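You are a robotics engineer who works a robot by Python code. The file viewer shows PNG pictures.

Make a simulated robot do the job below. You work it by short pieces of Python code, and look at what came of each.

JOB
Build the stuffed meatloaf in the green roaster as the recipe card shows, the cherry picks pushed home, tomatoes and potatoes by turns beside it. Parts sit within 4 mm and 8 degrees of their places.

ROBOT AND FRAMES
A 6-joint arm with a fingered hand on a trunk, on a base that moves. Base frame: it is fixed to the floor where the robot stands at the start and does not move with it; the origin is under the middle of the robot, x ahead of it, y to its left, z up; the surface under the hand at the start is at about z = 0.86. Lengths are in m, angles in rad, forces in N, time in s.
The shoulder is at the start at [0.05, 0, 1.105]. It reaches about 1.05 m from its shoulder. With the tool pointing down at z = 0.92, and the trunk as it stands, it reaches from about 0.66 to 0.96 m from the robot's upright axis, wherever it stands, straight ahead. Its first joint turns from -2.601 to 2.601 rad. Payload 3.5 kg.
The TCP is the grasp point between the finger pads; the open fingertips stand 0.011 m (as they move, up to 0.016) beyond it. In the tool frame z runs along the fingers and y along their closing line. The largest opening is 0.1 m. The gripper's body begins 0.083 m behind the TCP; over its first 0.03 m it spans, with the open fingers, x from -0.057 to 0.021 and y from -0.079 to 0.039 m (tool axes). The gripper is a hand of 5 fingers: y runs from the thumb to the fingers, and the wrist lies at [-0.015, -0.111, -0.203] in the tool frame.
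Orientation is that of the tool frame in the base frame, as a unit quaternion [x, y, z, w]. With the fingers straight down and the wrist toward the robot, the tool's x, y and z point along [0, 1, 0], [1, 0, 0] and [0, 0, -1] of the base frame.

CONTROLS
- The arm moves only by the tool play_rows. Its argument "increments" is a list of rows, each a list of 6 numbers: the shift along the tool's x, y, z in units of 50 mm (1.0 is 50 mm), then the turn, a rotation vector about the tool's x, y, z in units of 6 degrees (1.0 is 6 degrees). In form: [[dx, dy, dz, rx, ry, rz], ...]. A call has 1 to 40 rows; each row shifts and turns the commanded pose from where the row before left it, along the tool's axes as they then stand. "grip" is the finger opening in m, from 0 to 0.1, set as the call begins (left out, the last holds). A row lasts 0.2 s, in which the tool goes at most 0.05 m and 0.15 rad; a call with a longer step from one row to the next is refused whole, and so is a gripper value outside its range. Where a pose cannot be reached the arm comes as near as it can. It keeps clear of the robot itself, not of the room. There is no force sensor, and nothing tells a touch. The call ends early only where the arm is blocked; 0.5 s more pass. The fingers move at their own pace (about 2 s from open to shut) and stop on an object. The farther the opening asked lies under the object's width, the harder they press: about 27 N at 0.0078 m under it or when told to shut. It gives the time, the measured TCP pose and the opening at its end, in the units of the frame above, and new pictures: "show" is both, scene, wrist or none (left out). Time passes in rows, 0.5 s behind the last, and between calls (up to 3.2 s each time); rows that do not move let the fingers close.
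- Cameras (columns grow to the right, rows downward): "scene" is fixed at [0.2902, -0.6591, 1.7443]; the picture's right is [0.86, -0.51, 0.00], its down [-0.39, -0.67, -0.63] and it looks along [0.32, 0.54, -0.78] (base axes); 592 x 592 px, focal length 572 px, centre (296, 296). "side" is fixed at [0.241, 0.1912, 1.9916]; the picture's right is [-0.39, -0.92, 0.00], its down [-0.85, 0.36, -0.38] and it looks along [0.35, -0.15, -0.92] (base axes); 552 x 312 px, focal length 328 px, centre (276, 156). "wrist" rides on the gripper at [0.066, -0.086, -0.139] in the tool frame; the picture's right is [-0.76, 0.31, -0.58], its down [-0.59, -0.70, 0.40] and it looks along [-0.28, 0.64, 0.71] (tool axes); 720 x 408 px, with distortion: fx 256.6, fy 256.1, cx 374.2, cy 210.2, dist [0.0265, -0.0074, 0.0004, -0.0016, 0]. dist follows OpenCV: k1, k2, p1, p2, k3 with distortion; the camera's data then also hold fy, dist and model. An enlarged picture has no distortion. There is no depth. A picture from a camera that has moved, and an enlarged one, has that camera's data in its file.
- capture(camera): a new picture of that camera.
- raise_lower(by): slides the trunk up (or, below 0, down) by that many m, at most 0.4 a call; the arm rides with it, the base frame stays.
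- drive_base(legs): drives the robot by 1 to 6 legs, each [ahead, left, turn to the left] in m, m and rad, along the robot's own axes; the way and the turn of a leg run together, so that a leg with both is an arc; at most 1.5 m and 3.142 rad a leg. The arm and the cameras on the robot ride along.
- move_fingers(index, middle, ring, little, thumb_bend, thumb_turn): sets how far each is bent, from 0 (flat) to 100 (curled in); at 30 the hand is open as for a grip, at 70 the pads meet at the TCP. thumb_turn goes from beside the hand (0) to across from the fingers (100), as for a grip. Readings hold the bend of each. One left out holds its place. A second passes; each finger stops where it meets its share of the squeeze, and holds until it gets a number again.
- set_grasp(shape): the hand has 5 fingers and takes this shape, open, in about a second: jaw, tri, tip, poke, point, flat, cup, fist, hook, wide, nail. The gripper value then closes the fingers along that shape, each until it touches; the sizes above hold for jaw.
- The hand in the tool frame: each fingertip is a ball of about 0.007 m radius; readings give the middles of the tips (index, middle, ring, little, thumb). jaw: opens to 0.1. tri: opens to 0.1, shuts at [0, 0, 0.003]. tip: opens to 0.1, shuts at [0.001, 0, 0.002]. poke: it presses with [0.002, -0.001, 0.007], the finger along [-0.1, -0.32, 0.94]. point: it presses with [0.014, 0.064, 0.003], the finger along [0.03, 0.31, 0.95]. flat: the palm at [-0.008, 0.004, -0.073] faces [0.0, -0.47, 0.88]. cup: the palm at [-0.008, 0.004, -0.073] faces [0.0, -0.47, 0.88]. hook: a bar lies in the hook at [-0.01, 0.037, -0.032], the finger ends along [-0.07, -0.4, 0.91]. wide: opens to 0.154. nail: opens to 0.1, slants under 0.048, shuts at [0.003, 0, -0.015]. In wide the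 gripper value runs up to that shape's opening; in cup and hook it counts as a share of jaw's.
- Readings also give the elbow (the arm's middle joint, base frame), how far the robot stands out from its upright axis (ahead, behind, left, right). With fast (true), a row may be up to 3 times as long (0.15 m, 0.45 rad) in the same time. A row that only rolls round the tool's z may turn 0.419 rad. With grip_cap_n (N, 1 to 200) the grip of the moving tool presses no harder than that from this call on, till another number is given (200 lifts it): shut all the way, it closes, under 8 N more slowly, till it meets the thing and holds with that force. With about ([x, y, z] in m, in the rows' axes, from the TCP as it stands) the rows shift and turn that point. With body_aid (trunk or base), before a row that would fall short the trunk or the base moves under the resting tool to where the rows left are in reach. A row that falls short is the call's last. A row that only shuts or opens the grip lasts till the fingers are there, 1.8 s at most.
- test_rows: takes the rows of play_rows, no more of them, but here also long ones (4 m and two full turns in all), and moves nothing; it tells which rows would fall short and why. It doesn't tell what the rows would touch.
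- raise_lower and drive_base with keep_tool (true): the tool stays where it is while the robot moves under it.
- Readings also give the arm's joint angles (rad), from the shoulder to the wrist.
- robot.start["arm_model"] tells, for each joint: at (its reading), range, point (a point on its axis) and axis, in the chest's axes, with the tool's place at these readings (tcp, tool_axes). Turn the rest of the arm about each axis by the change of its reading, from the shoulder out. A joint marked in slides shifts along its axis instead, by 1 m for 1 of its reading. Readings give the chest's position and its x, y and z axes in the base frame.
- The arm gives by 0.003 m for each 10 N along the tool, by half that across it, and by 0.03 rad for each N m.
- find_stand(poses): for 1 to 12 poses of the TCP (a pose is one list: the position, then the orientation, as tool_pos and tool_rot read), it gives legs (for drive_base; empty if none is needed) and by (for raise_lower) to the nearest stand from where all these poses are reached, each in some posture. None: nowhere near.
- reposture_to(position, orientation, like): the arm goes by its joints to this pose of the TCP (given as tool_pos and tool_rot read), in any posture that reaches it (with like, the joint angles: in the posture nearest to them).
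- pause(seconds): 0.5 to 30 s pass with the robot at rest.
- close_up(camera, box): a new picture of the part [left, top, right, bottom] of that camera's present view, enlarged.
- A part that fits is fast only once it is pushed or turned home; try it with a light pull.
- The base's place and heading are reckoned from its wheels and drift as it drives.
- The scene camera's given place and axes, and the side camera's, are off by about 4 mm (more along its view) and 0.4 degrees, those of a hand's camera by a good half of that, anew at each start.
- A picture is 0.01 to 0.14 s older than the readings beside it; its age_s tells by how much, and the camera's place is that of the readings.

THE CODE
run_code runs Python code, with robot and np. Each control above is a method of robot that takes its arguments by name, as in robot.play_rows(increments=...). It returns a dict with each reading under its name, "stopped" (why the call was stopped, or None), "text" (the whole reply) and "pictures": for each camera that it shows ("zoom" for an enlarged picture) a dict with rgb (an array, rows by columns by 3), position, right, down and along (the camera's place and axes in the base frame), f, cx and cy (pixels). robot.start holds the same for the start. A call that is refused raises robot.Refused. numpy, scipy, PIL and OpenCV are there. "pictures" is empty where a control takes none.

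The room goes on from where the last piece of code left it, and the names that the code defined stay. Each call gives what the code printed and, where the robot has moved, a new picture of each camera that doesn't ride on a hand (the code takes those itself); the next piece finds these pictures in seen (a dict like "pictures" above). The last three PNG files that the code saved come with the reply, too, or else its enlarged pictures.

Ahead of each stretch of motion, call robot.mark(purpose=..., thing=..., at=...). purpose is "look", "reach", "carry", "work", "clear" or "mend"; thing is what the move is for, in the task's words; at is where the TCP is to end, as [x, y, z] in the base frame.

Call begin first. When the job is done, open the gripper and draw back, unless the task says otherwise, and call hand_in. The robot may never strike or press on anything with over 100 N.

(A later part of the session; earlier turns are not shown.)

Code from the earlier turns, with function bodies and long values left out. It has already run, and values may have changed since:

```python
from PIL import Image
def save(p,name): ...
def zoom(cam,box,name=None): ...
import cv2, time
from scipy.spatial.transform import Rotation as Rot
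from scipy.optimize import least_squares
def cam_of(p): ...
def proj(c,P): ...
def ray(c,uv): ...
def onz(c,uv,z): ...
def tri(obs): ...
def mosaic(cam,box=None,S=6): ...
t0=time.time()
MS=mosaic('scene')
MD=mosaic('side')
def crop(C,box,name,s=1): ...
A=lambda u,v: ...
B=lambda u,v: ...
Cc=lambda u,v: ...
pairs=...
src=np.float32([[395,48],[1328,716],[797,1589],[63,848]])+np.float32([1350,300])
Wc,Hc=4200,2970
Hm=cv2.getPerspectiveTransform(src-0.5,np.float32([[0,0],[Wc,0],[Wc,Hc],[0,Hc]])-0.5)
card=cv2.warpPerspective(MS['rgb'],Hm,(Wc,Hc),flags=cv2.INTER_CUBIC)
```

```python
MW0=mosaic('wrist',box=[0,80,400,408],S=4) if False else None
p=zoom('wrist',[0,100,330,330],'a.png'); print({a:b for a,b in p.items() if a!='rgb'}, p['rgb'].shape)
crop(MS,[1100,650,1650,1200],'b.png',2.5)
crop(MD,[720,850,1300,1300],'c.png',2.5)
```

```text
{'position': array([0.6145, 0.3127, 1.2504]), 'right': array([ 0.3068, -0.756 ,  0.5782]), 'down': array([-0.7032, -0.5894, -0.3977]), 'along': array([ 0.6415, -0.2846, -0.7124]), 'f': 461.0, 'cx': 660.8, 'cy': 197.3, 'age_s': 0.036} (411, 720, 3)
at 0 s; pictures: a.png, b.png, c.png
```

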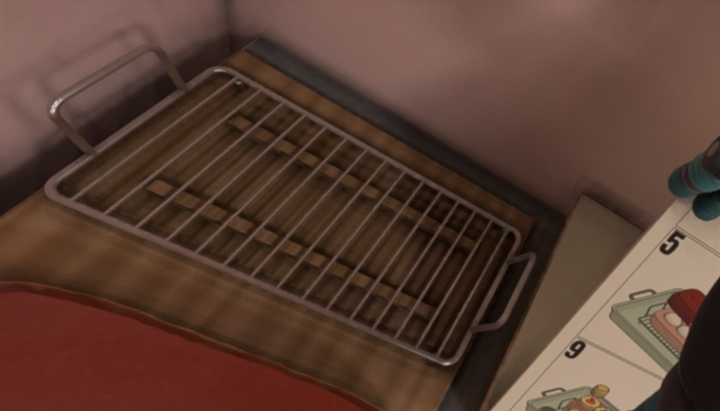

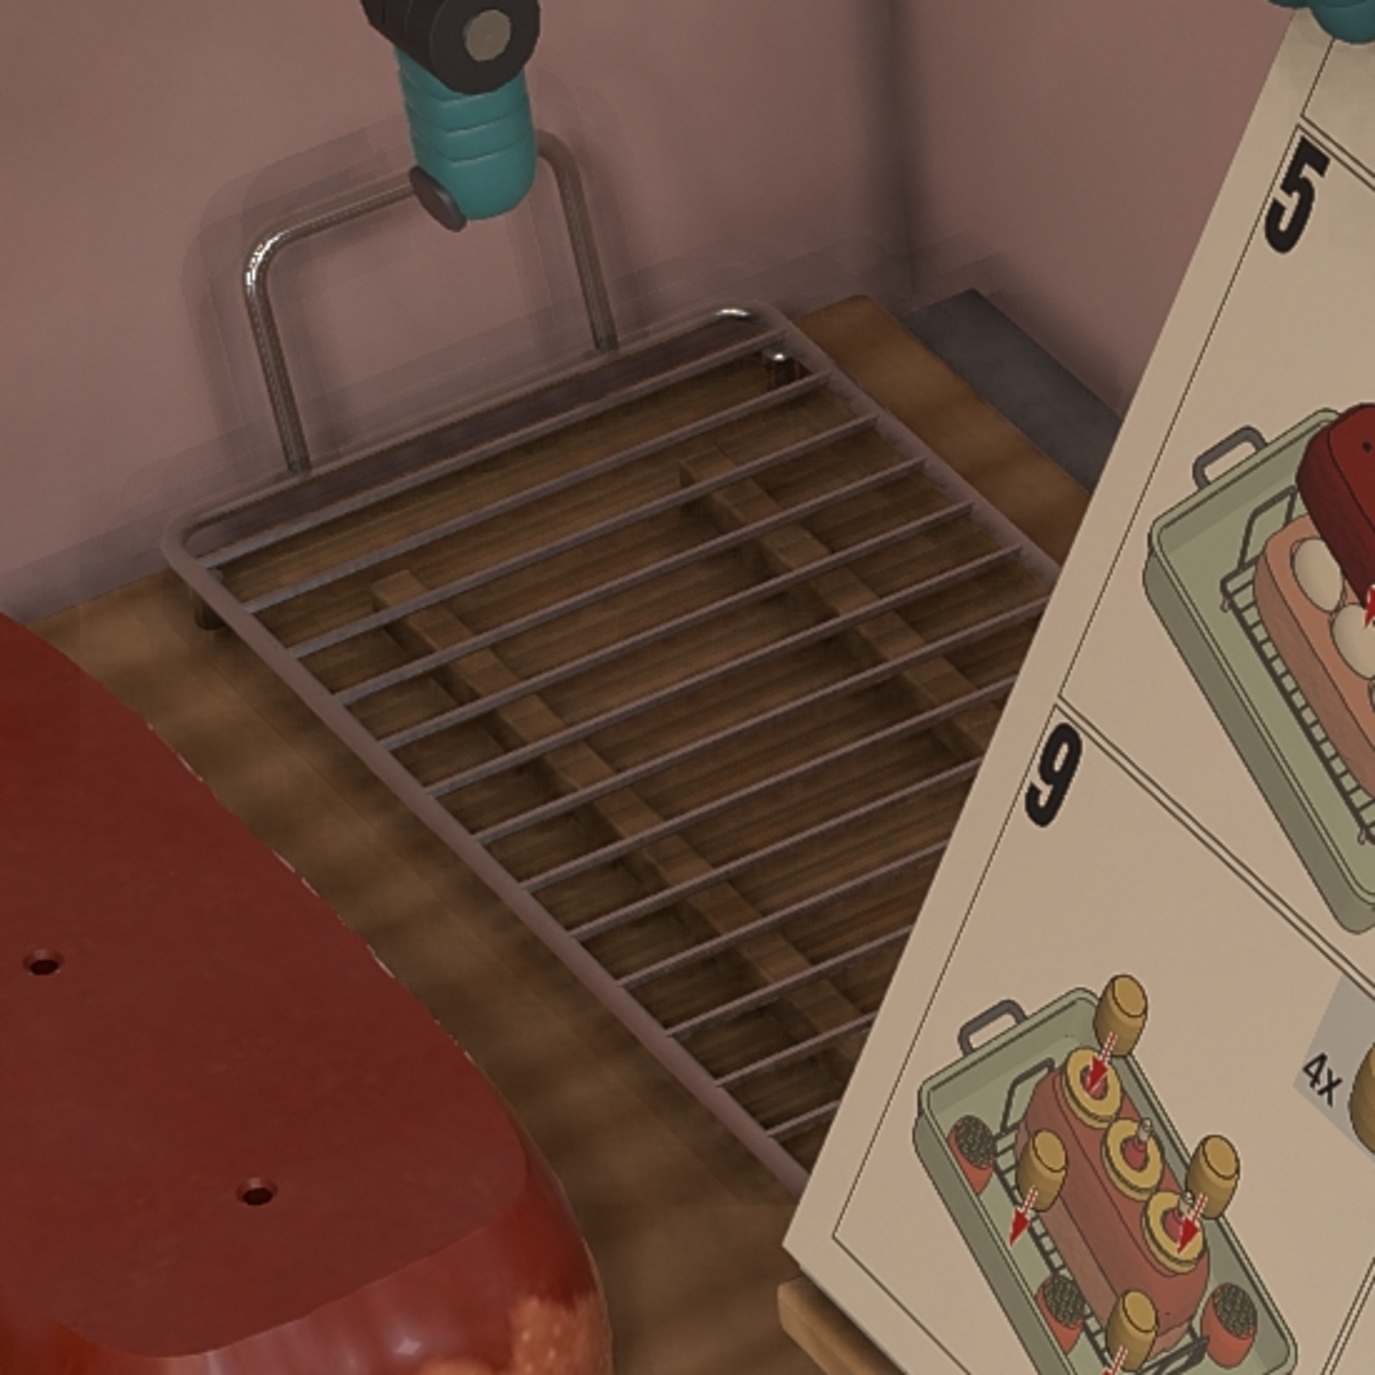

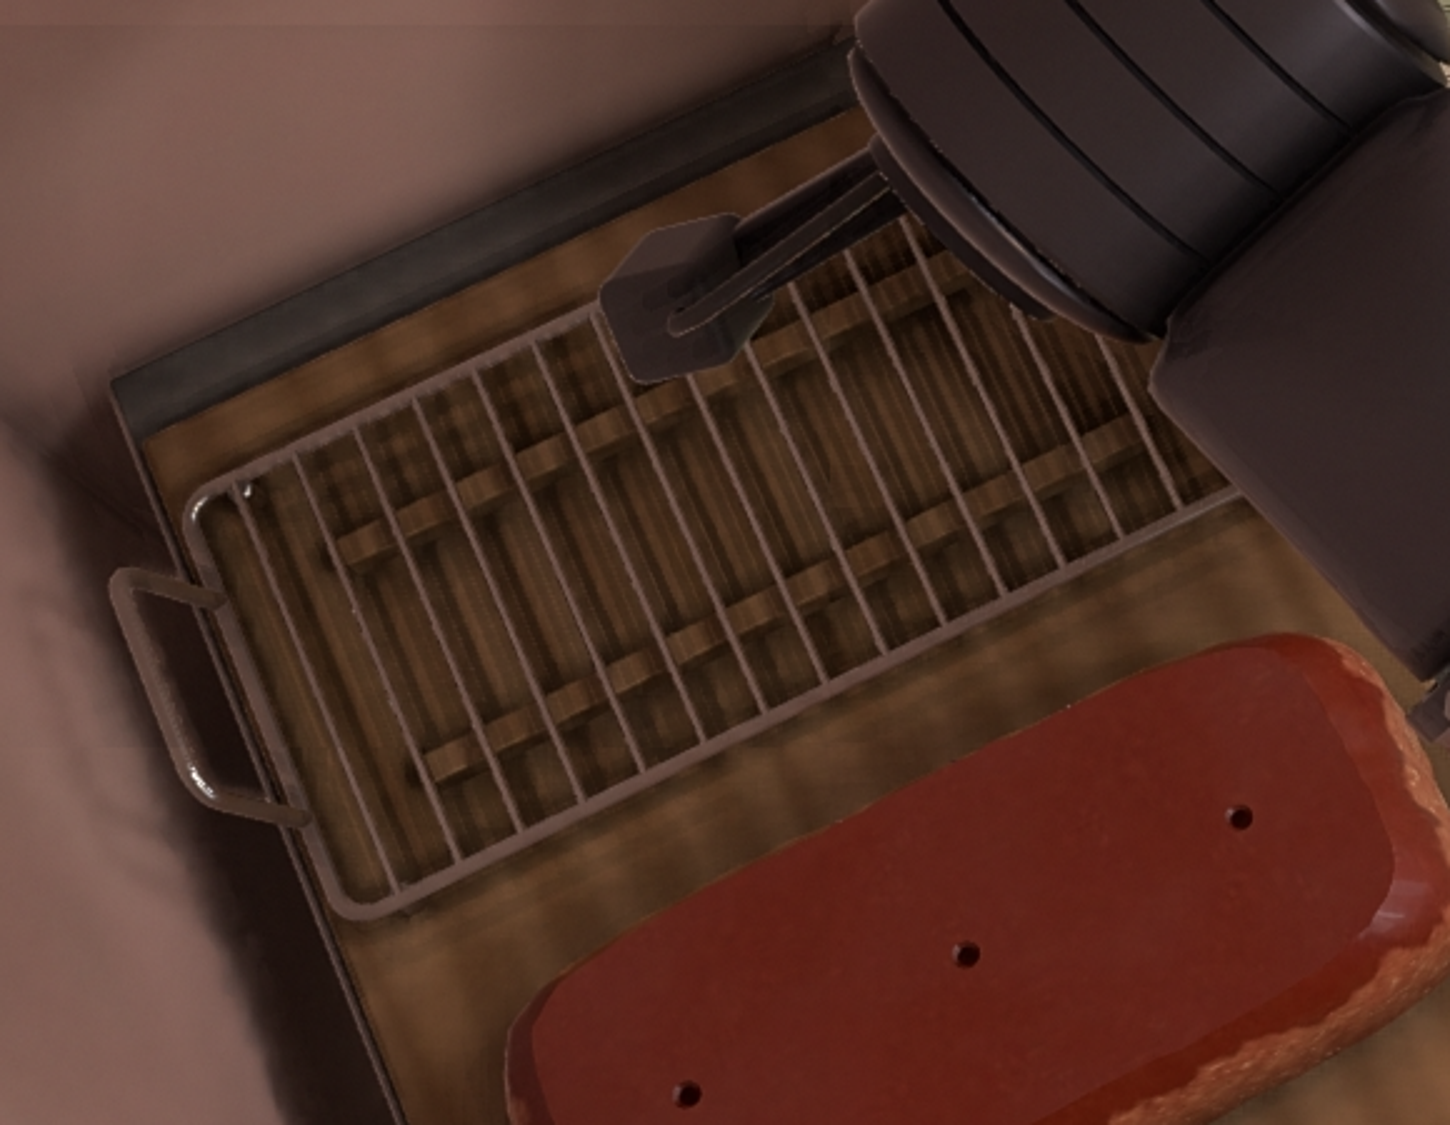

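```python
def planeview(C,O,U,V,nu,nv,res):
    uu,vv=np.meshgrid((np.arange(nu)+0.5)*res,(np.arange(nv)+0.5)*res)
    P=np.array(O)+uu.reshape(-1,1)*np.array(U)+vv.reshape(-1,1)*np.array(V)
    q=proj(C,P)-0.5
    behind=((P-C['position'])@C['along'])<0.01
    q[behind]=-10
    return cv2.remap(np.asarray(C['rgb']),q[:,0].reshape(nv,nu).astype(np.float32),q[:,1].reshape(nv,nu).astype(np.float32),cv2.INTER_CUBIC)
def ortho(C,z,x0,x1,y0,y1,res=0.0005):
    # picture: right = -y, down = -x
    return planeview(C,[x1,y1,z],[0,-1,0],[-1,0,0],int(round((y1-y0)/res)),int(round((x1-x0)/res)),res)
o1=ortho(MS,0.872,0.3,0.95,-0.55,0.6,0.0007); o2=ortho(MD,0.872,0.3,0.95,-0.55,0.6,0.0007)
Image.fromarray(o1).save('a.png'); Image.fromarray(o2).save('b.png')
def wmosaic(box=(0,0,720,408),S=3):
    base=robot.capture(camera='wrist')['pictures']['wrist']; c=cam_of(base)
    W,H=720,408; tw,th=W/S,H/S
    C={k:c[k] for k in('position','right','down','along')}
    C['f']=c['f']*S; C['cx']=(c['cx']-box[0])*S; C['cy']=(c['cy']-box[1])*S
    out=np.zeros((int((box[3]-box[1])*S),int((box[2]-box[0])*S),3),np.uint8)
    nx=max(1,int(np.ceil((box[2]-box[0]-tw)/(tw-10)))+1); ny=max(1,int(np.ceil((box[3]-box[1]-th)/(th-10)))+1)
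    for l in np.linspace(box[0],max(box[0],box[2]-tw),nx):
        for t in np.linspace(box[1],max(box[1],box[3]-th),ny):
            l=min(l,W-tw); t=min(t,H-th)
            p=zoom('wrist',[float(l),float(t),float(l+tw),float(t+th)]); s=C['f']/p['f']
            M=np.array([[s,0,C['cx']-s*p['cx']+0.5*s-0.5],[0,s,C['cy']-s*p['cy']+0.5*s-0.5]])
            w=cv2.warpAffine(np.asarray(p['rgb']),M,(out.shape[1],out.shape[0]),flags=cv2.INTER_CUBIC)
            m=cv2.warpAffine(np.ones(p['rgb'].shape[:2],np.uint8)*255,M,(out.shape[1],out.shape[0]))
            m=cv2.erode(m,np.ones((5,5),np.uint8))>250
            out[m]=w[m]
    C['rgb']=out
    return C
t0=time.time(); MW0=wmosaic(S=4); print(time.time()-t0)
Image.fromarray(MW0['rgb']).resize((1800,1020),Image.LANCZOS).save('c.png')
```

```text
19.36325693130493
at 0 s; pictures: a.png, b.png, c.png
```

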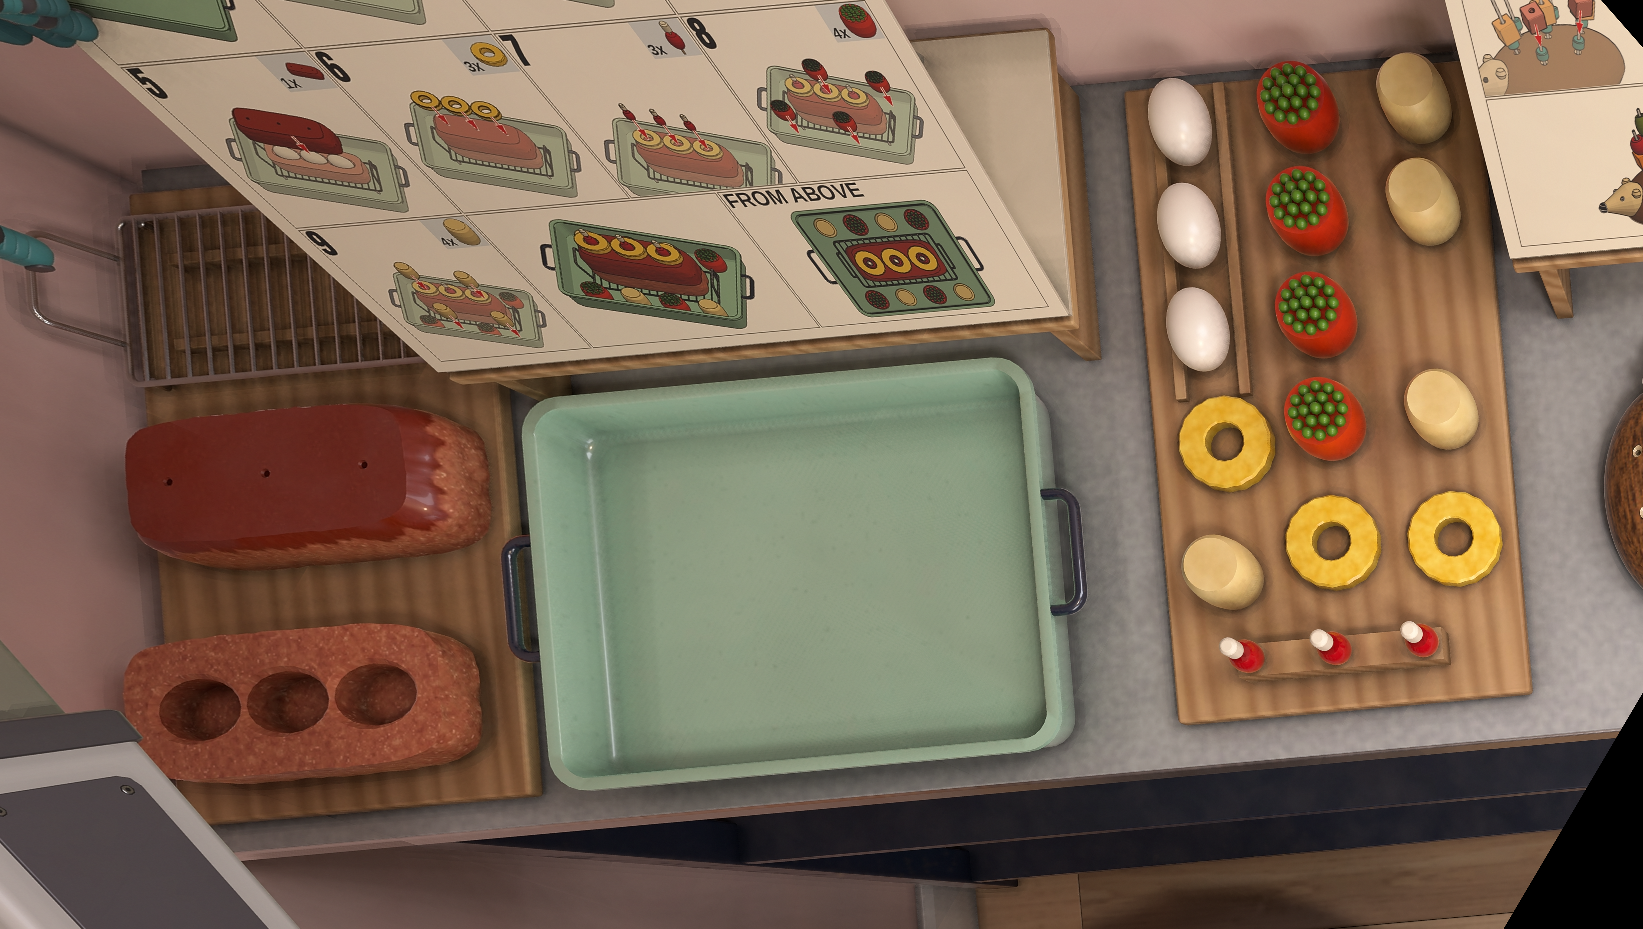

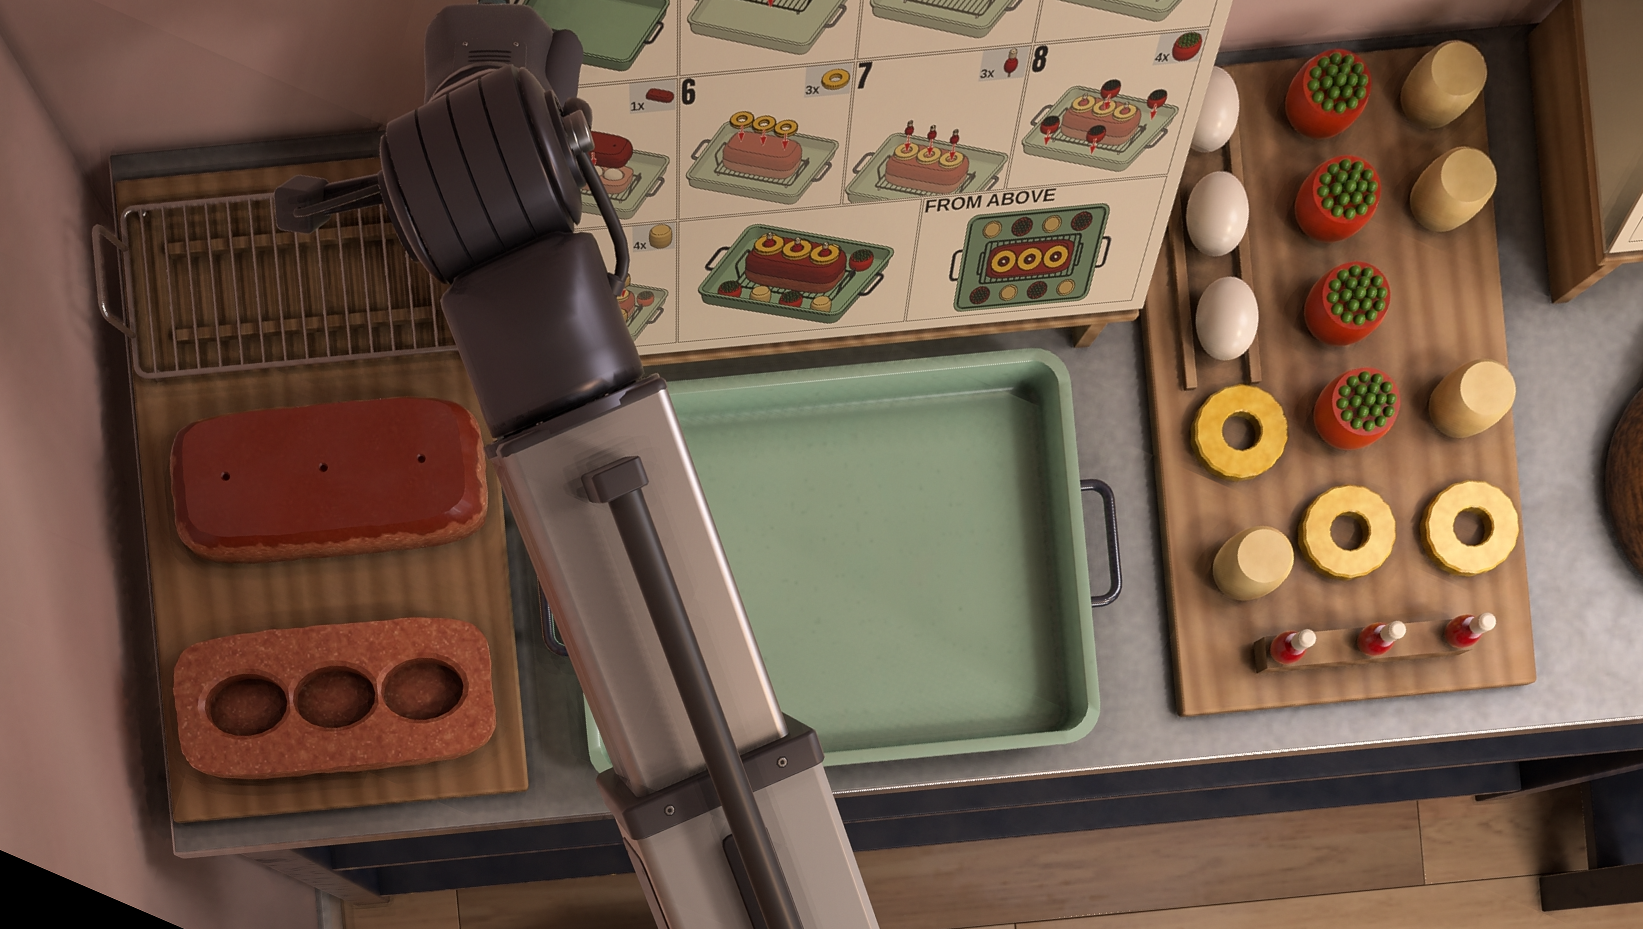

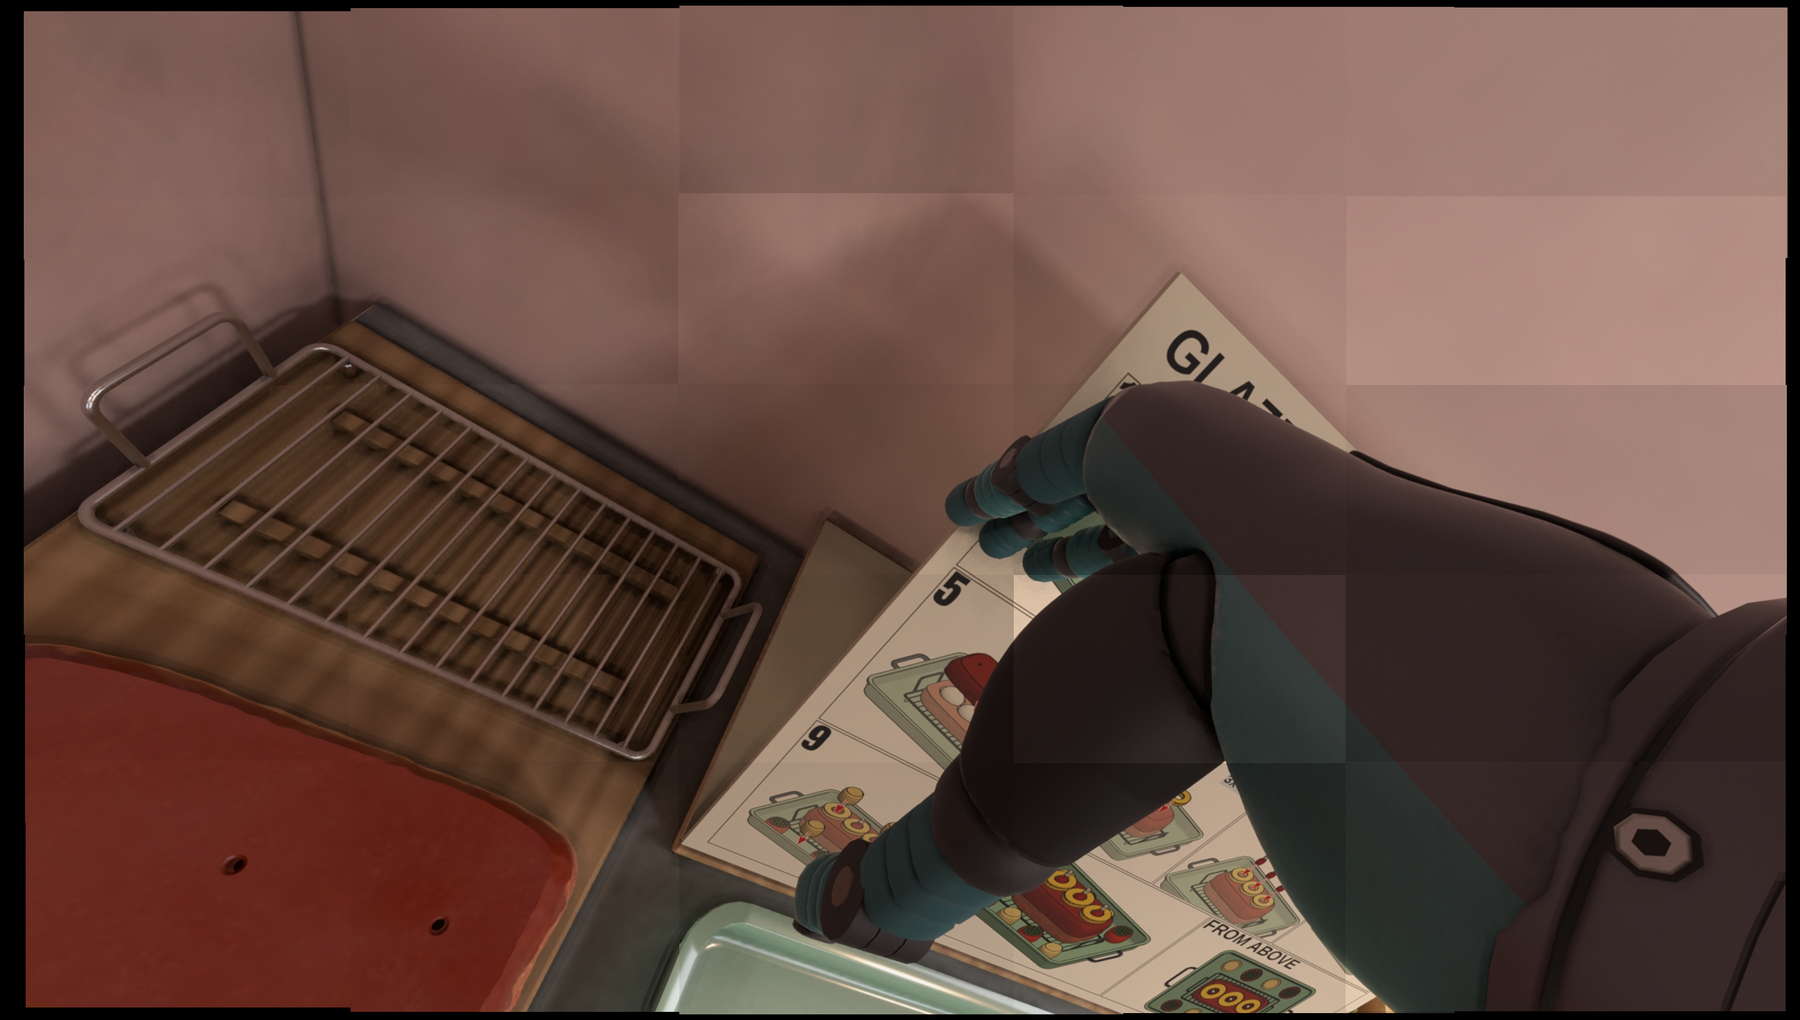

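```python
def gray_hp(im,s1=1.0,s2=8):
    g=cv2.cvtColor(im,cv2.COLOR_RGB2GRAY).astype(np.float32); g=np.log(g+8)
    return cv2.GaussianBlur(g,(0,0),s1)-cv2.GaussianBlur(g,(0,0),s2)
def ncc(a,b,u,v,h,sr,du=0,dv=0):
    u,v=int(u),int(v); ub,vb=int(round(u+du)),int(round(v+dv))
    if min(u-h,v-h,ub-h-sr,vb-h-sr)<0 or u+h>=a.shape[1] or v+h>=a.shape[0] or ub+h+sr>=b.shape[1] or vb+h+sr>=b.shape[0]: return None
    T=a[v-h:v+h+1,u-h:u+h+1]; S=b[vb-h-sr:vb+h+sr+1,ub-h-sr:ub+h+sr+1]
    R=cv2.matchTemplate(S,T,cv2.TM_CCOEFF_NORMED); _,m,_,(i,j)=cv2.minMaxLoc(R)
    if i in(0,2*sr) or j in(0,2*sr): return None
    n=R[j-1:j+2,i-1:i+2]
    g=np.array([n[1,2]-n[1,0],n[2,1]-n[0,1]])/2
    Hh=np.array([[n[1,2]+n[1,0]-2*n[1,1],(n[2,2]+n[0,0]-n[0,2]-n[2,0])/4],[0,n[2,1]+n[0,1]-2*n[1,1]]]); Hh[1,0]=Hh[0,1]
    ev=np.linalg.eigvalsh(-Hh)
    if ev[0]<=0: return None
    d=-np.linalg.solve(Hh,g)
    if np.abs(d).max()>1: return None
    return ub-sr+i+d[0],vb-sr+j+d[1],m,ev[0]/ev[1]
def plane_match(Ca,Cb,O,U,V,nu,nv,res,h=20,sr=30,step=30,th=0.75,s1=1.0,s2=8,aniso=0.15,pts=None,ransac=2.0):
    O,U,V=map(np.array,(O,U,V))
    a=gray_hp(planeview(Ca,O,U,V,nu,nv,res),s1,s2); b=gray_hp(planeview(Cb,O,U,V,nu,nv,res),s1,s2)
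    if pts is None: pts=[(u,v) for u in range(h,nu-h,step) for v in range(h,nv-h,step)]
    M=[]
    for u,v in pts:
        r=ncc(a,b,u,v,h,sr)
        if r and r[2]>th and r[3]>aniso: M.append((u,v,r[0],r[1],r[2]))
    M=np.array(M)
    if len(M)>=8 and ransac:
        Hh,inl=cv2.findHomography(M[:,:2],M[:,2:4],cv2.RANSAC,ransac)
        M=M[inl.ravel()>0]
    out=[]
    for u,v,ub,vb,m in M:
        Pa=O+U*(u+0.5)*res+V*(v+0.5)*res; Pb=O+U*(ub+0.5)*res+V*(vb+0.5)*res
        out.append(((int(u),int(v)),proj(Ca,Pa)[0],proj(Cb,Pb)[0],m,Pa,Pb))
    return out
tl=np.array([0.8202,0.2521,1.181]); tr=np.array([0.8556,-0.1664,1.1846]); br=np.array([0.7058,-0.1786,0.9253])
cU=(tr-tl)/np.linalg.norm(tr-tl); cV=br-tr; cV-=cU*(cV@cU); cV/=np.linalg.norm(cV)
cO=tl-0.02*cU-0.02*cV
m_card_sd=plane_match(MS,MD,cO,cU,cV,1150,850,0.0004,h=20,sr=40,step=40,s1=1.5)
m_card_sw=plane_match(MS,MW0,cO,cU,cV,1150,850,0.0004,h=20,sr=40,step=40,s1=1.5)
m_loaf=plane_match(MS,MD,[0.52,0.49,0.904],[0,-1,0],[-1,0,0],520,280,0.0005,h=16,sr=25,step=16,th=0.5,s1=1.2,s2=5)
m_cnt=plane_match(MS,MD,[0.95,0.0,0.863],[0,-1,0],[-1,0,0],1400,1150,0.0005,h=30,sr=25,step=40,th=0.7,s1=2,s2=14,ransac=None)
m_pan=plane_match(MS,MD,[0.7,0.2,0.867],[0,-1,0],[-1,0,0],760,600,0.0005,h=25,sr=25,step=30,th=0.5,s1=1.5,s2=6,ransac=None)
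m_floor=plane_match(MS,MD,[0.6,0.6,0.0],[0,-1,0],[-1,0,0],1300,900,0.001,h=25,sr=30,step=30,th=0.7,s1=1.5,s2=8,ransac=None)
for n,m in dict(card=m_card_sd,cardw=m_card_sw,loaf=m_loaf,cnt=m_cnt,pan=m_pan,floor=m_floor).items():
    print(n,len(m))
for m in (m_loaf[::3],m_cnt,m_pan,m_floor):
    print('--')
    for k,a,b,s,Pa,Pb in m[:40]:
        P,e=tri([(MS,a),(MD,b)]); print(P.round(4),round(e[0],4),round(s,2))
```

```text
card 266
cardw 31
loaf 136
cnt 70
pan 136
floor 19
--
[0.4653 0.465  0.9049] 0.0017 0.61
[0.4811 0.4565 0.9052] 0.0016 0.52
[0.4573 0.4571 0.9048] 0.0017 0.79
[0.4972 0.4485 0.9053] 0.0017 0.62
[0.4734 0.4491 0.9048] 0.0017 0.96
[0.4894 0.4409 0.905 ] 0.0018 0.8
[0.4171 0.44   0.9056] 0.0016 0.61
[0.4814 0.433  0.905 ] 0.0018 0.97
[0.4974 0.425  0.905 ] 0.0019 0.66
[0.425  0.4245 0.9052] 0.0014 0.81
[0.4974 0.4169 0.9051] 0.0019 0.61
[0.4735 0.4172 0.9048] 0.0019 0.74
[0.4974 0.4087 0.9052] 0.0019 0.84
[0.417  0.4077 0.9058] 0.0015 0.98
[0.4894 0.4007 0.9053] 0.0019 0.96
[0.4091 0.3996 0.906 ] 0.0016 0.89
[0.4814 0.3924 0.9054] 0.0019 0.97
[0.417  0.3915 0.906 ] 0.0015 0.98
[0.4894 0.3844 0.9055] 0.0019 0.98
[0.417  0.3835 0.9061] 0.0016 0.98
[0.4894 0.3763 0.9056] 0.0019 0.98
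[0.417  0.3754 0.9062] 0.0016 0.98
[0.4815 0.3682 0.9057] 0.0021 0.89
[0.4974 0.3601 0.9058] 0.002 0.96
[0.425  0.3596 0.906 ] 0.0016 0.78
[0.4893 0.352  0.9059] 0.002 0.99
[0.417  0.3511 0.9065] 0.0016 0.97
[0.4893 0.3439 0.906 ] 0.002 0.99
[0.417  0.343  0.9065] 0.0016 0.97
[0.4813 0.3357 0.9061] 0.0019 0.92
[0.4974 0.3278 0.9061] 0.0021 0.95
[0.433  0.3271 0.9065] 0.0017 0.96
[0.4974 0.3197 0.9062] 0.0021 0.95
[0.4329 0.3196 0.9061] 0.0014 0.61
[0.4974 0.3117 0.9062] 0.0021 0.96
[0.425  0.3108 0.9068] 0.0017 0.98
[0.4894 0.3036 0.9063] 0.0021 0.89
[0.4171 0.3028 0.9069] 0.0018 0.79
[0.4814 0.2962 0.9058] 0.002 0.79
[0.4893 0.2874 0.9066] 0.0021 0.96
--
[ 0.6174 -0.0363  0.8654] 0.0034 0.89
[ 0.5974 -0.0364  0.8656] 0.0033 0.86
[ 0.5771 -0.0365  0.8655] 0.003 0.81
[ 0.5571 -0.0366  0.8657] 0.003 0.81
[ 0.5168 -0.0368  0.8659] 0.0027 0.85
[ 0.4968 -0.0371  0.8662] 0.0028 0.75
[ 0.4766 -0.0372  0.8662] 0.0025 0.77
[ 0.6174 -0.0564  0.8656] 0.0034 0.9
[ 0.5973 -0.0565  0.8657] 0.0033 0.91
[ 0.5772 -0.0567  0.8659] 0.0033 0.82
[ 0.5572 -0.0568  0.866 ] 0.0033 0.72
[ 0.5369 -0.0572  0.8665] 0.003 0.73
[ 0.5168 -0.057   0.8663] 0.0028 0.85
[ 0.6374 -0.0765  0.8659] 0.0035 0.76
[ 0.6174 -0.0765  0.8659] 0.0035 0.84
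[ 0.5972 -0.0766  0.8659] 0.0033 0.88
[ 0.5772 -0.0766  0.8658] 0.0032 0.84
[ 0.5568 -0.077   0.8665] 0.003 0.72
[ 0.5367 -0.0772  0.8666] 0.0029 0.83
[ 0.5169 -0.0771  0.8664] 0.0029 0.86
[ 0.4967 -0.0772  0.8666] 0.0027 0.77
[ 0.5167 -0.0973  0.8668] 0.0028 0.86
[ 0.4969 -0.0971  0.8666] 0.0029 0.92
[ 0.4695 -0.1021  0.8731] 0.0031 0.88
[ 0.6795 -0.174   0.862 ] 0.0039 0.9
[ 0.6588 -0.1746  0.8629] 0.0037 0.84
[ 0.6388 -0.1748  0.8633] 0.0039 0.74
[ 0.4778 -0.1951  0.8634] 0.0031 0.75
[ 0.4576 -0.1951  0.8633] 0.0029 0.84
[ 0.4368 -0.1952  0.8632] 0.0021 0.91
[ 0.4559 -0.22    0.8731] 0.003 0.71
[ 0.5945 -0.2408  0.8756] 0.0039 0.85
[ 0.4554 -0.241   0.8755] 0.003 0.82
[ 0.4355 -0.2412  0.876 ] 0.0029 0.89
[ 0.5938 -0.2609  0.8763] 0.0035 0.87
[ 0.9189 -0.2755  0.8651] 0.0047 0.72
[ 0.5939 -0.2807  0.8765] 0.0037 0.91
[ 0.8535 -0.3189  0.8738] 0.0048 0.73
[ 0.7734 -0.3198  0.8761] 0.0051 0.76
[ 0.7738 -0.3388  0.874 ] 0.0045 0.77
--
[0.6319 0.0856 0.864 ] 0.0033 0.54
[0.6167 0.0855 0.8641] 0.0032 0.57
[0.6014 0.0851 0.8645] 0.0031 0.65
[0.4327 0.0745 0.8765] 0.002 0.62
[0.6317 0.07   0.8647] 0.0033 0.52
[0.6166 0.0703 0.8642] 0.0031 0.55
[0.6014 0.0701 0.8644] 0.003 0.74
[0.5863 0.07   0.8645] 0.003 0.83
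[0.5712 0.07   0.8645] 0.003 0.88
[0.556  0.0698 0.8646] 0.0029 0.8
[0.4356 0.0731 0.8603] 0.0022 0.58
[0.6319 0.0551 0.8644] 0.0034 0.54
[0.6166 0.0552 0.8643] 0.0031 0.57
[0.6014 0.0549 0.8646] 0.0031 0.83
[0.5863 0.0548 0.8646] 0.0031 0.88
[0.5712 0.0548 0.8646] 0.003 0.85
[0.5559 0.0547 0.8647] 0.0029 0.76
[0.5407 0.0544 0.8651] 0.0028 0.8
[0.6466 0.0402 0.8642] 0.003 0.81
[0.6318 0.0402 0.8643] 0.0033 0.69
[0.6165 0.0398 0.8648] 0.0032 0.74
[0.6014 0.0398 0.8647] 0.0031 0.9
[0.5863 0.0398 0.8646] 0.0031 0.87
[0.5558 0.0394 0.865 ] 0.0028 0.59
[0.5407 0.0393 0.8652] 0.0029 0.87
[0.5255 0.0391 0.8653] 0.0027 0.78
[0.5105 0.039  0.8655] 0.0028 0.77
[0.4954 0.0389 0.8655] 0.0027 0.68
[0.6466 0.0251 0.8643] 0.0031 0.76
[0.6318 0.0251 0.8643] 0.0033 0.71
[0.6165 0.0247 0.8648] 0.0033 0.68
[0.6014 0.0247 0.8647] 0.0032 0.83
[0.5862 0.0246 0.8648] 0.0031 0.84
[0.571  0.0243 0.8651] 0.003 0.82
[0.5557 0.0241 0.8654] 0.0029 0.68
[0.5406 0.024  0.8654] 0.0028 0.72
[0.5255 0.024  0.8654] 0.0028 0.82
[0.5105 0.0238 0.8656] 0.0028 0.84
[0.4954 0.0237 0.8658] 0.0028 0.69
[0.48   0.0235 0.866 ] 0.0025 0.5
--
[ 0.2296  0.5807 -0.053 ] 0.0135 0.73
[ 0.2041  0.5214 -0.0108] 0.0099 1.0
[ 0.199   0.5032 -0.0289] 0.0142 0.97
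[0.3094 0.4484 0.0101] 0.005 0.85
[0.3394 0.394  0.0015] 0.005 0.94
[0.3095 0.3931 0.0029] 0.0051 0.96
[0.3981 0.3648 0.    ] 0.0037 0.96
[0.3682 0.3645 0.0004] 0.0037 0.96
[0.3093 0.3643 0.001 ] 0.0048 0.97
[0.2794 0.364  0.0014] 0.0049 0.97
[0.1413 0.3626 0.003 ] 0.0134 1.0
[3.982e-01 3.348e-01 1.000e-04] 0.0038 0.94
[0.3684 0.3346 0.0004] 0.004 0.93
[0.3094 0.3344 0.0009] 0.005 0.96
[0.2794 0.3341 0.0013] 0.0049 0.96
[ 0.0793  0.2305 -0.0324] 0.0114 1.0
[ 0.0149  0.09   -0.062 ] 0.0104 1.0
[-0.0636 -0.1253  0.0305] 0.0138 1.0
[ 0.3701 -0.208   0.0112] 0.0061 0.87
at 0 s; pictures: none, as the robot has not moved
```

```python
def camR(c):
    R=np.stack([c['right'],c['down'],c['along']],1); u,s,vt=np.linalg.svd(R); return u@vt
def norm_uv(c,uv): return np.array([(uv[0]-c['cx'])/c['f'],(uv[1]-c['cy'])/c['f']])
VIEWS={'scene':dict(kind='scene',p=MS['position'],R=camR(MS)),'side':dict(kind='side',p=MD['position'],R=camR(MD)),
       'w0':dict(kind='wrist',p=MW0['position'],R=camR(MW0),stand=0)}
PTS={}   # name -> dict(obs={view:(xy,sigma_rad)}, plane=name or None)
def addobs(name,view,C,uv,sig=None,plane=None):
    d=PTS.setdefault(name,dict(obs={},plane=plane))
    if sig is None: sig={'scene':0.00025,'side':0.00035}.get(view,0.0008)
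    d['obs'][view]=(norm_uv(C,uv),sig)
for k,a,b,s,Pa,Pb in m_card_sd: addobs(('card',k),'scene',MS,a,plane='card'); addobs(('card',k),'side',MD,b)
for k,a,b,s,Pa,Pb in m_card_sw: addobs(('card',k),'scene',MS,a,plane='card'); addobs(('card',k),'w0',MW0,b)
def addset(name,m,cond,smin):
    n=0
    for k,a,b,s,Pa,Pb in m:
        P,e=tri([(MS,a),(MD,b)])
        if s>smin and cond(P,e[0]): addobs((name,k),'scene',MS,a,plane=name); addobs((name,k),'side',MD,b); n+=1
    print(name,n)
addset('loaf',m_loaf,lambda P,e:True,0.9)
addset('pan',m_pan,lambda P,e:abs(P[2]-0.8655)<0.002 and 0.47<P[0]<0.64 and -0.1<P[1]<0.09,0.75)
addset('cnt',m_cnt,lambda P,e:abs(P[2]-0.863)<0.003 and (P[1]<-0.48 or -0.21<P[1]<-0.16),0.75)
addset('floor',m_floor,lambda P,e:abs(P[2])<0.004 and e<0.006,0.9)
Wv=lambda u,v:(u*1.6,v*1.6)
for n,a,b,w in [('hole_m',B(573,348),Cc(325,825),Wv(235,865)),('hole_r',B(642,421),Cc(413,781),Wv(439,925))]:
    addobs(n,'scene',MS,a,0.0005); addobs(n,'side',MD,b,0.0007); addobs(n,'w0',MW0,w,0.002)
HPL=['loaf','pan','cnt','floor']
def unpack(x,layout):
    return {k:x[a:b] for k,(a,b) in layout.items()}
def view_pose(name,par):
    v=VIEWS[name]; p,R=v['p'],v['R']
    if v['kind']!='wrist':
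        d=par[name]; return p+R@d[:3], R@Rot.from_rotvec(d[3:]).as_matrix()
    d=par['mount']; p,R=p+R@d[:3], R@Rot.from_rotvec(d[3:]).as_matrix()
    d=par[name]; p,R=p+d[:3], Rot.from_rotvec(d[3:]).as_matrix()@R
    if v['stand']>0:
        d=par['stand%d'%v['stand']]; Z=Rot.from_rotvec([0,0,d[2]]).as_matrix(); c0=np.array([0.55,0,0])
        p,R=Z@(p-c0)+c0+np.array([d[0],d[1],0]), Z@R
    return p,R
PAR={}
def solveBA(verbose=True,wsig=(0.0007,0.002)):
    global PAR
    names=[n for n,d in PTS.items() if len(d['obs'])>=2]
    vs=list(VIEWS); layout={}; sig=[]; x0=[]
    def add(k,s,init=None):
        layout[k]=(len(sig),len(sig)+len(s)); sig.extend(s); x0.extend(PAR.get(k,init if init is not None else np.zeros(len(s))))
    for v in ('scene','side'): add(v,[0.003,0.003,0.005]+[0.005]*3)
    add('mount',[0.002,0.002,0.003]+[0.003]*3)
    for v in vs:
        if VIEWS[v]['kind']=='wrist': add(v,[wsig[0]]*3+[wsig[1]]*3)
    for s in sorted({VIEWS[v].get('stand',0) for v in vs}-{0}): add('stand%d'%s,[0.01,0.01,0.02])
    sig=np.array(sig); x0=np.array(x0)
    pi=[];vi=[];xy=[];sg=[]
    for i,n in enumerate(names):
        for v,(q,s) in PTS[n]['obs'].items(): pi.append(i);vi.append(vs.index(v));xy.append(q);sg.append(s)
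    pi,vi,xy,sg=map(np.array,(pi,vi,xy,sg)); pl=np.array([str(PTS[n]['plane']) for n in names])
    def f(x,ret=False):
        par=unpack(x,layout); ps=[view_pose(v,par) for v in vs]
        p=np.array([a for a,b in ps])[vi]; R=np.array([b for a,b in ps])[vi]
        d=np.einsum('nij,nj->ni',R,np.c_[xy,np.ones(len(xy))]); d/=np.linalg.norm(d,axis=1)[:,None]
        w=np.ones(len(d))
        for it in range(2):
            M=(np.eye(3)-d[:,:,None]*d[:,None,:])*w[:,None,None]
            AA=np.zeros((len(names),3,3)); bb=np.zeros((len(names),3)); np.add.at(AA,pi,M); np.add.at(bb,pi,np.einsum('nij,nj->ni',M,p))
            P=np.linalg.solve(AA,bb[:,:,None])[:,:,0]
            w=1/(np.linalg.norm(P[pi]-p,axis=1)*sg*1e3)**2
        q=np.einsum('nji,nj->ni',R,P[pi]-p); r=(q[:,:2]/q[:,2:]-xy)/sg[:,None]
        out=[r.ravel()]
        for h in HPL:
            z=P[pl==h,2]
            if len(z): out.append((z-(0 if h=='floor' else z.mean()))/(0.002 if h=='floor' else 0.0005))
        if ret: return P,r
        return np.concatenate(out+[x/sig])
    s=least_squares(f,x0,x_scale=sig,loss='soft_l1',f_scale=2.0)
    PAR=unpack(s.x,layout); P,r=f(s.x,True)
    global P3; P3=dict(zip(names,P))
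    if verbose:
        for k in PAR:
            if k in('scene','side','mount') or k.startswith('stand') or verbose==2: print(k,(PAR[k]*1000).round(2))
        print({v:round(float(np.sqrt(np.median(r[vi==j]**2))),2) for j,v in enumerate(vs) if (vi==j).any()})
        for h in HPL:
            z=P[pl==h,2]
            if len(z): print(h,z.mean().round(4),z.std().round(4))
    return s
def fix(C,name):
    # corrected camera for a picture of a fixed camera, or of a wrist view in the adjustment
    p,R=view_pose(name,PAR); D=dict(C); D['position']=p; D['right'],D['down'],D['along']=R.T; return D
s=solveBA(2)
cS,cD,cW=fix(MS,'scene'),fix(MD,'side'),fix(MW0,'w0')
for k,(a,b) in pairs.items():
    P,e=tri([(cS,a),(cD,b)]); print(k,P.round(4),np.round(e[0],4))
```

```text
loaf 76
pan 43
cnt 15
floor 10
scene [-0.11  5.71 -7.77  4.29  1.01 -1.88]
side [ 0.81  1.27  1.88 -3.63  2.15  2.19]
mount [-1.34 -2.34  2.06  0.46 -2.   -1.12]
w0 [ 0.2   0.24 -0.07  0.34  0.49  0.82]
{'scene': 0.03, 'side': 0.03, 'w0': 0.12}
loaf 0.9081 0.0001
pan 0.864 0.0002
cnt 0.8596 0.0004
floor 0.0002 0.0008
hole_l [0.5973 0.4307 0.9136] 0.0002
hole_m [0.6029 0.3651 0.9142] 0.0004
hole_r [0.6087 0.2989 0.9147] 0.0002
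pick1 [ 0.4837 -0.2882  0.9291] 0.0001
pick2 [ 0.4888 -0.3477  0.9294] 0.0002
pick3 [ 0.494  -0.4077  0.9296] 0.0001
boardR_nl [ 0.444  -0.2297  0.8718] 0.0009
boardR_nr [ 0.4669 -0.4748  0.8692] 0.0005
boardL_nr [0.3936 0.2308 0.8666] 0.0002
pot1 [ 0.543  -0.2672  0.9082] 0.0003
pot2 [ 0.6546 -0.417   0.9098] 0.0019
pot3 [ 0.7981 -0.4052  0.908 ] 0.0012
pot4 [ 0.8698 -0.3985  0.9085] 0.0008
ring1 [ 0.6371 -0.265   0.8828] 0.0004
ring2 [ 0.5676 -0.3397  0.883 ] 0.0002
ring3 [ 0.5704 -0.4246  0.8827] 0.0002
egg1 [ 0.7103 -0.2509  0.892 ] 0.0002
egg2 [ 0.7827 -0.2441  0.8905] 0.0004
cav_l [0.445  0.4179 0.9068] 0.0003
cav_m [0.4508 0.3594 0.9058] 0.0001
cav_r [0.4559 0.2999 0.9057] 0.0002
card_br [ 0.7033 -0.1803  0.9231] 0.0015
card_tr [ 0.8531 -0.1684  1.1839] 0.0006
card_tl [0.8156 0.2494 1.1841] 0.0002
at 0 s; pictures: none, as the robot has not moved
```

```python
from PIL import ImageDraw
PSI=np.radians(4.9)
def tv(C,z,cx,cy,w,h,res,psi=None):
    # plan view centred on (cx,cy), turned with the table; right = -b, up = +a
    psi=PSI if psi is None else psi
    a=np.array([np.cos(psi),np.sin(psi),0]); b=np.array([-np.sin(psi),np.cos(psi),0])
    O=np.array([cx,cy,z])+a*h/2+b*w/2
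    im=planeview(C,O,-b,-a,int(round(w/res)),int(round(h/res)),res)
    return im,(lambda u,v:O-b*u*res-a*v*res)
def blend(i1,i2): return ((i1.astype(float)+i2)/2).astype(np.uint8)
i1,g=tv(cS,0.904,0.545,0.02,0.44,0.32,0.0003); i2,_=tv(cD,0.904,0.545,0.02,0.44,0.32,0.0003)
Image.fromarray(blend(i1,i2)).save('a.png')
ims=[tv(c,0.890,0.755,0.38,0.30,0.16,0.0002)[0] for c in (cS,cD,cW)]
Image.fromarray(np.vstack(ims[1:])).save('b.png'); Image.fromarray(ims[0]).save('c.png')
```

```text
at 0 s; pictures: a.png, b.png, c.png
```

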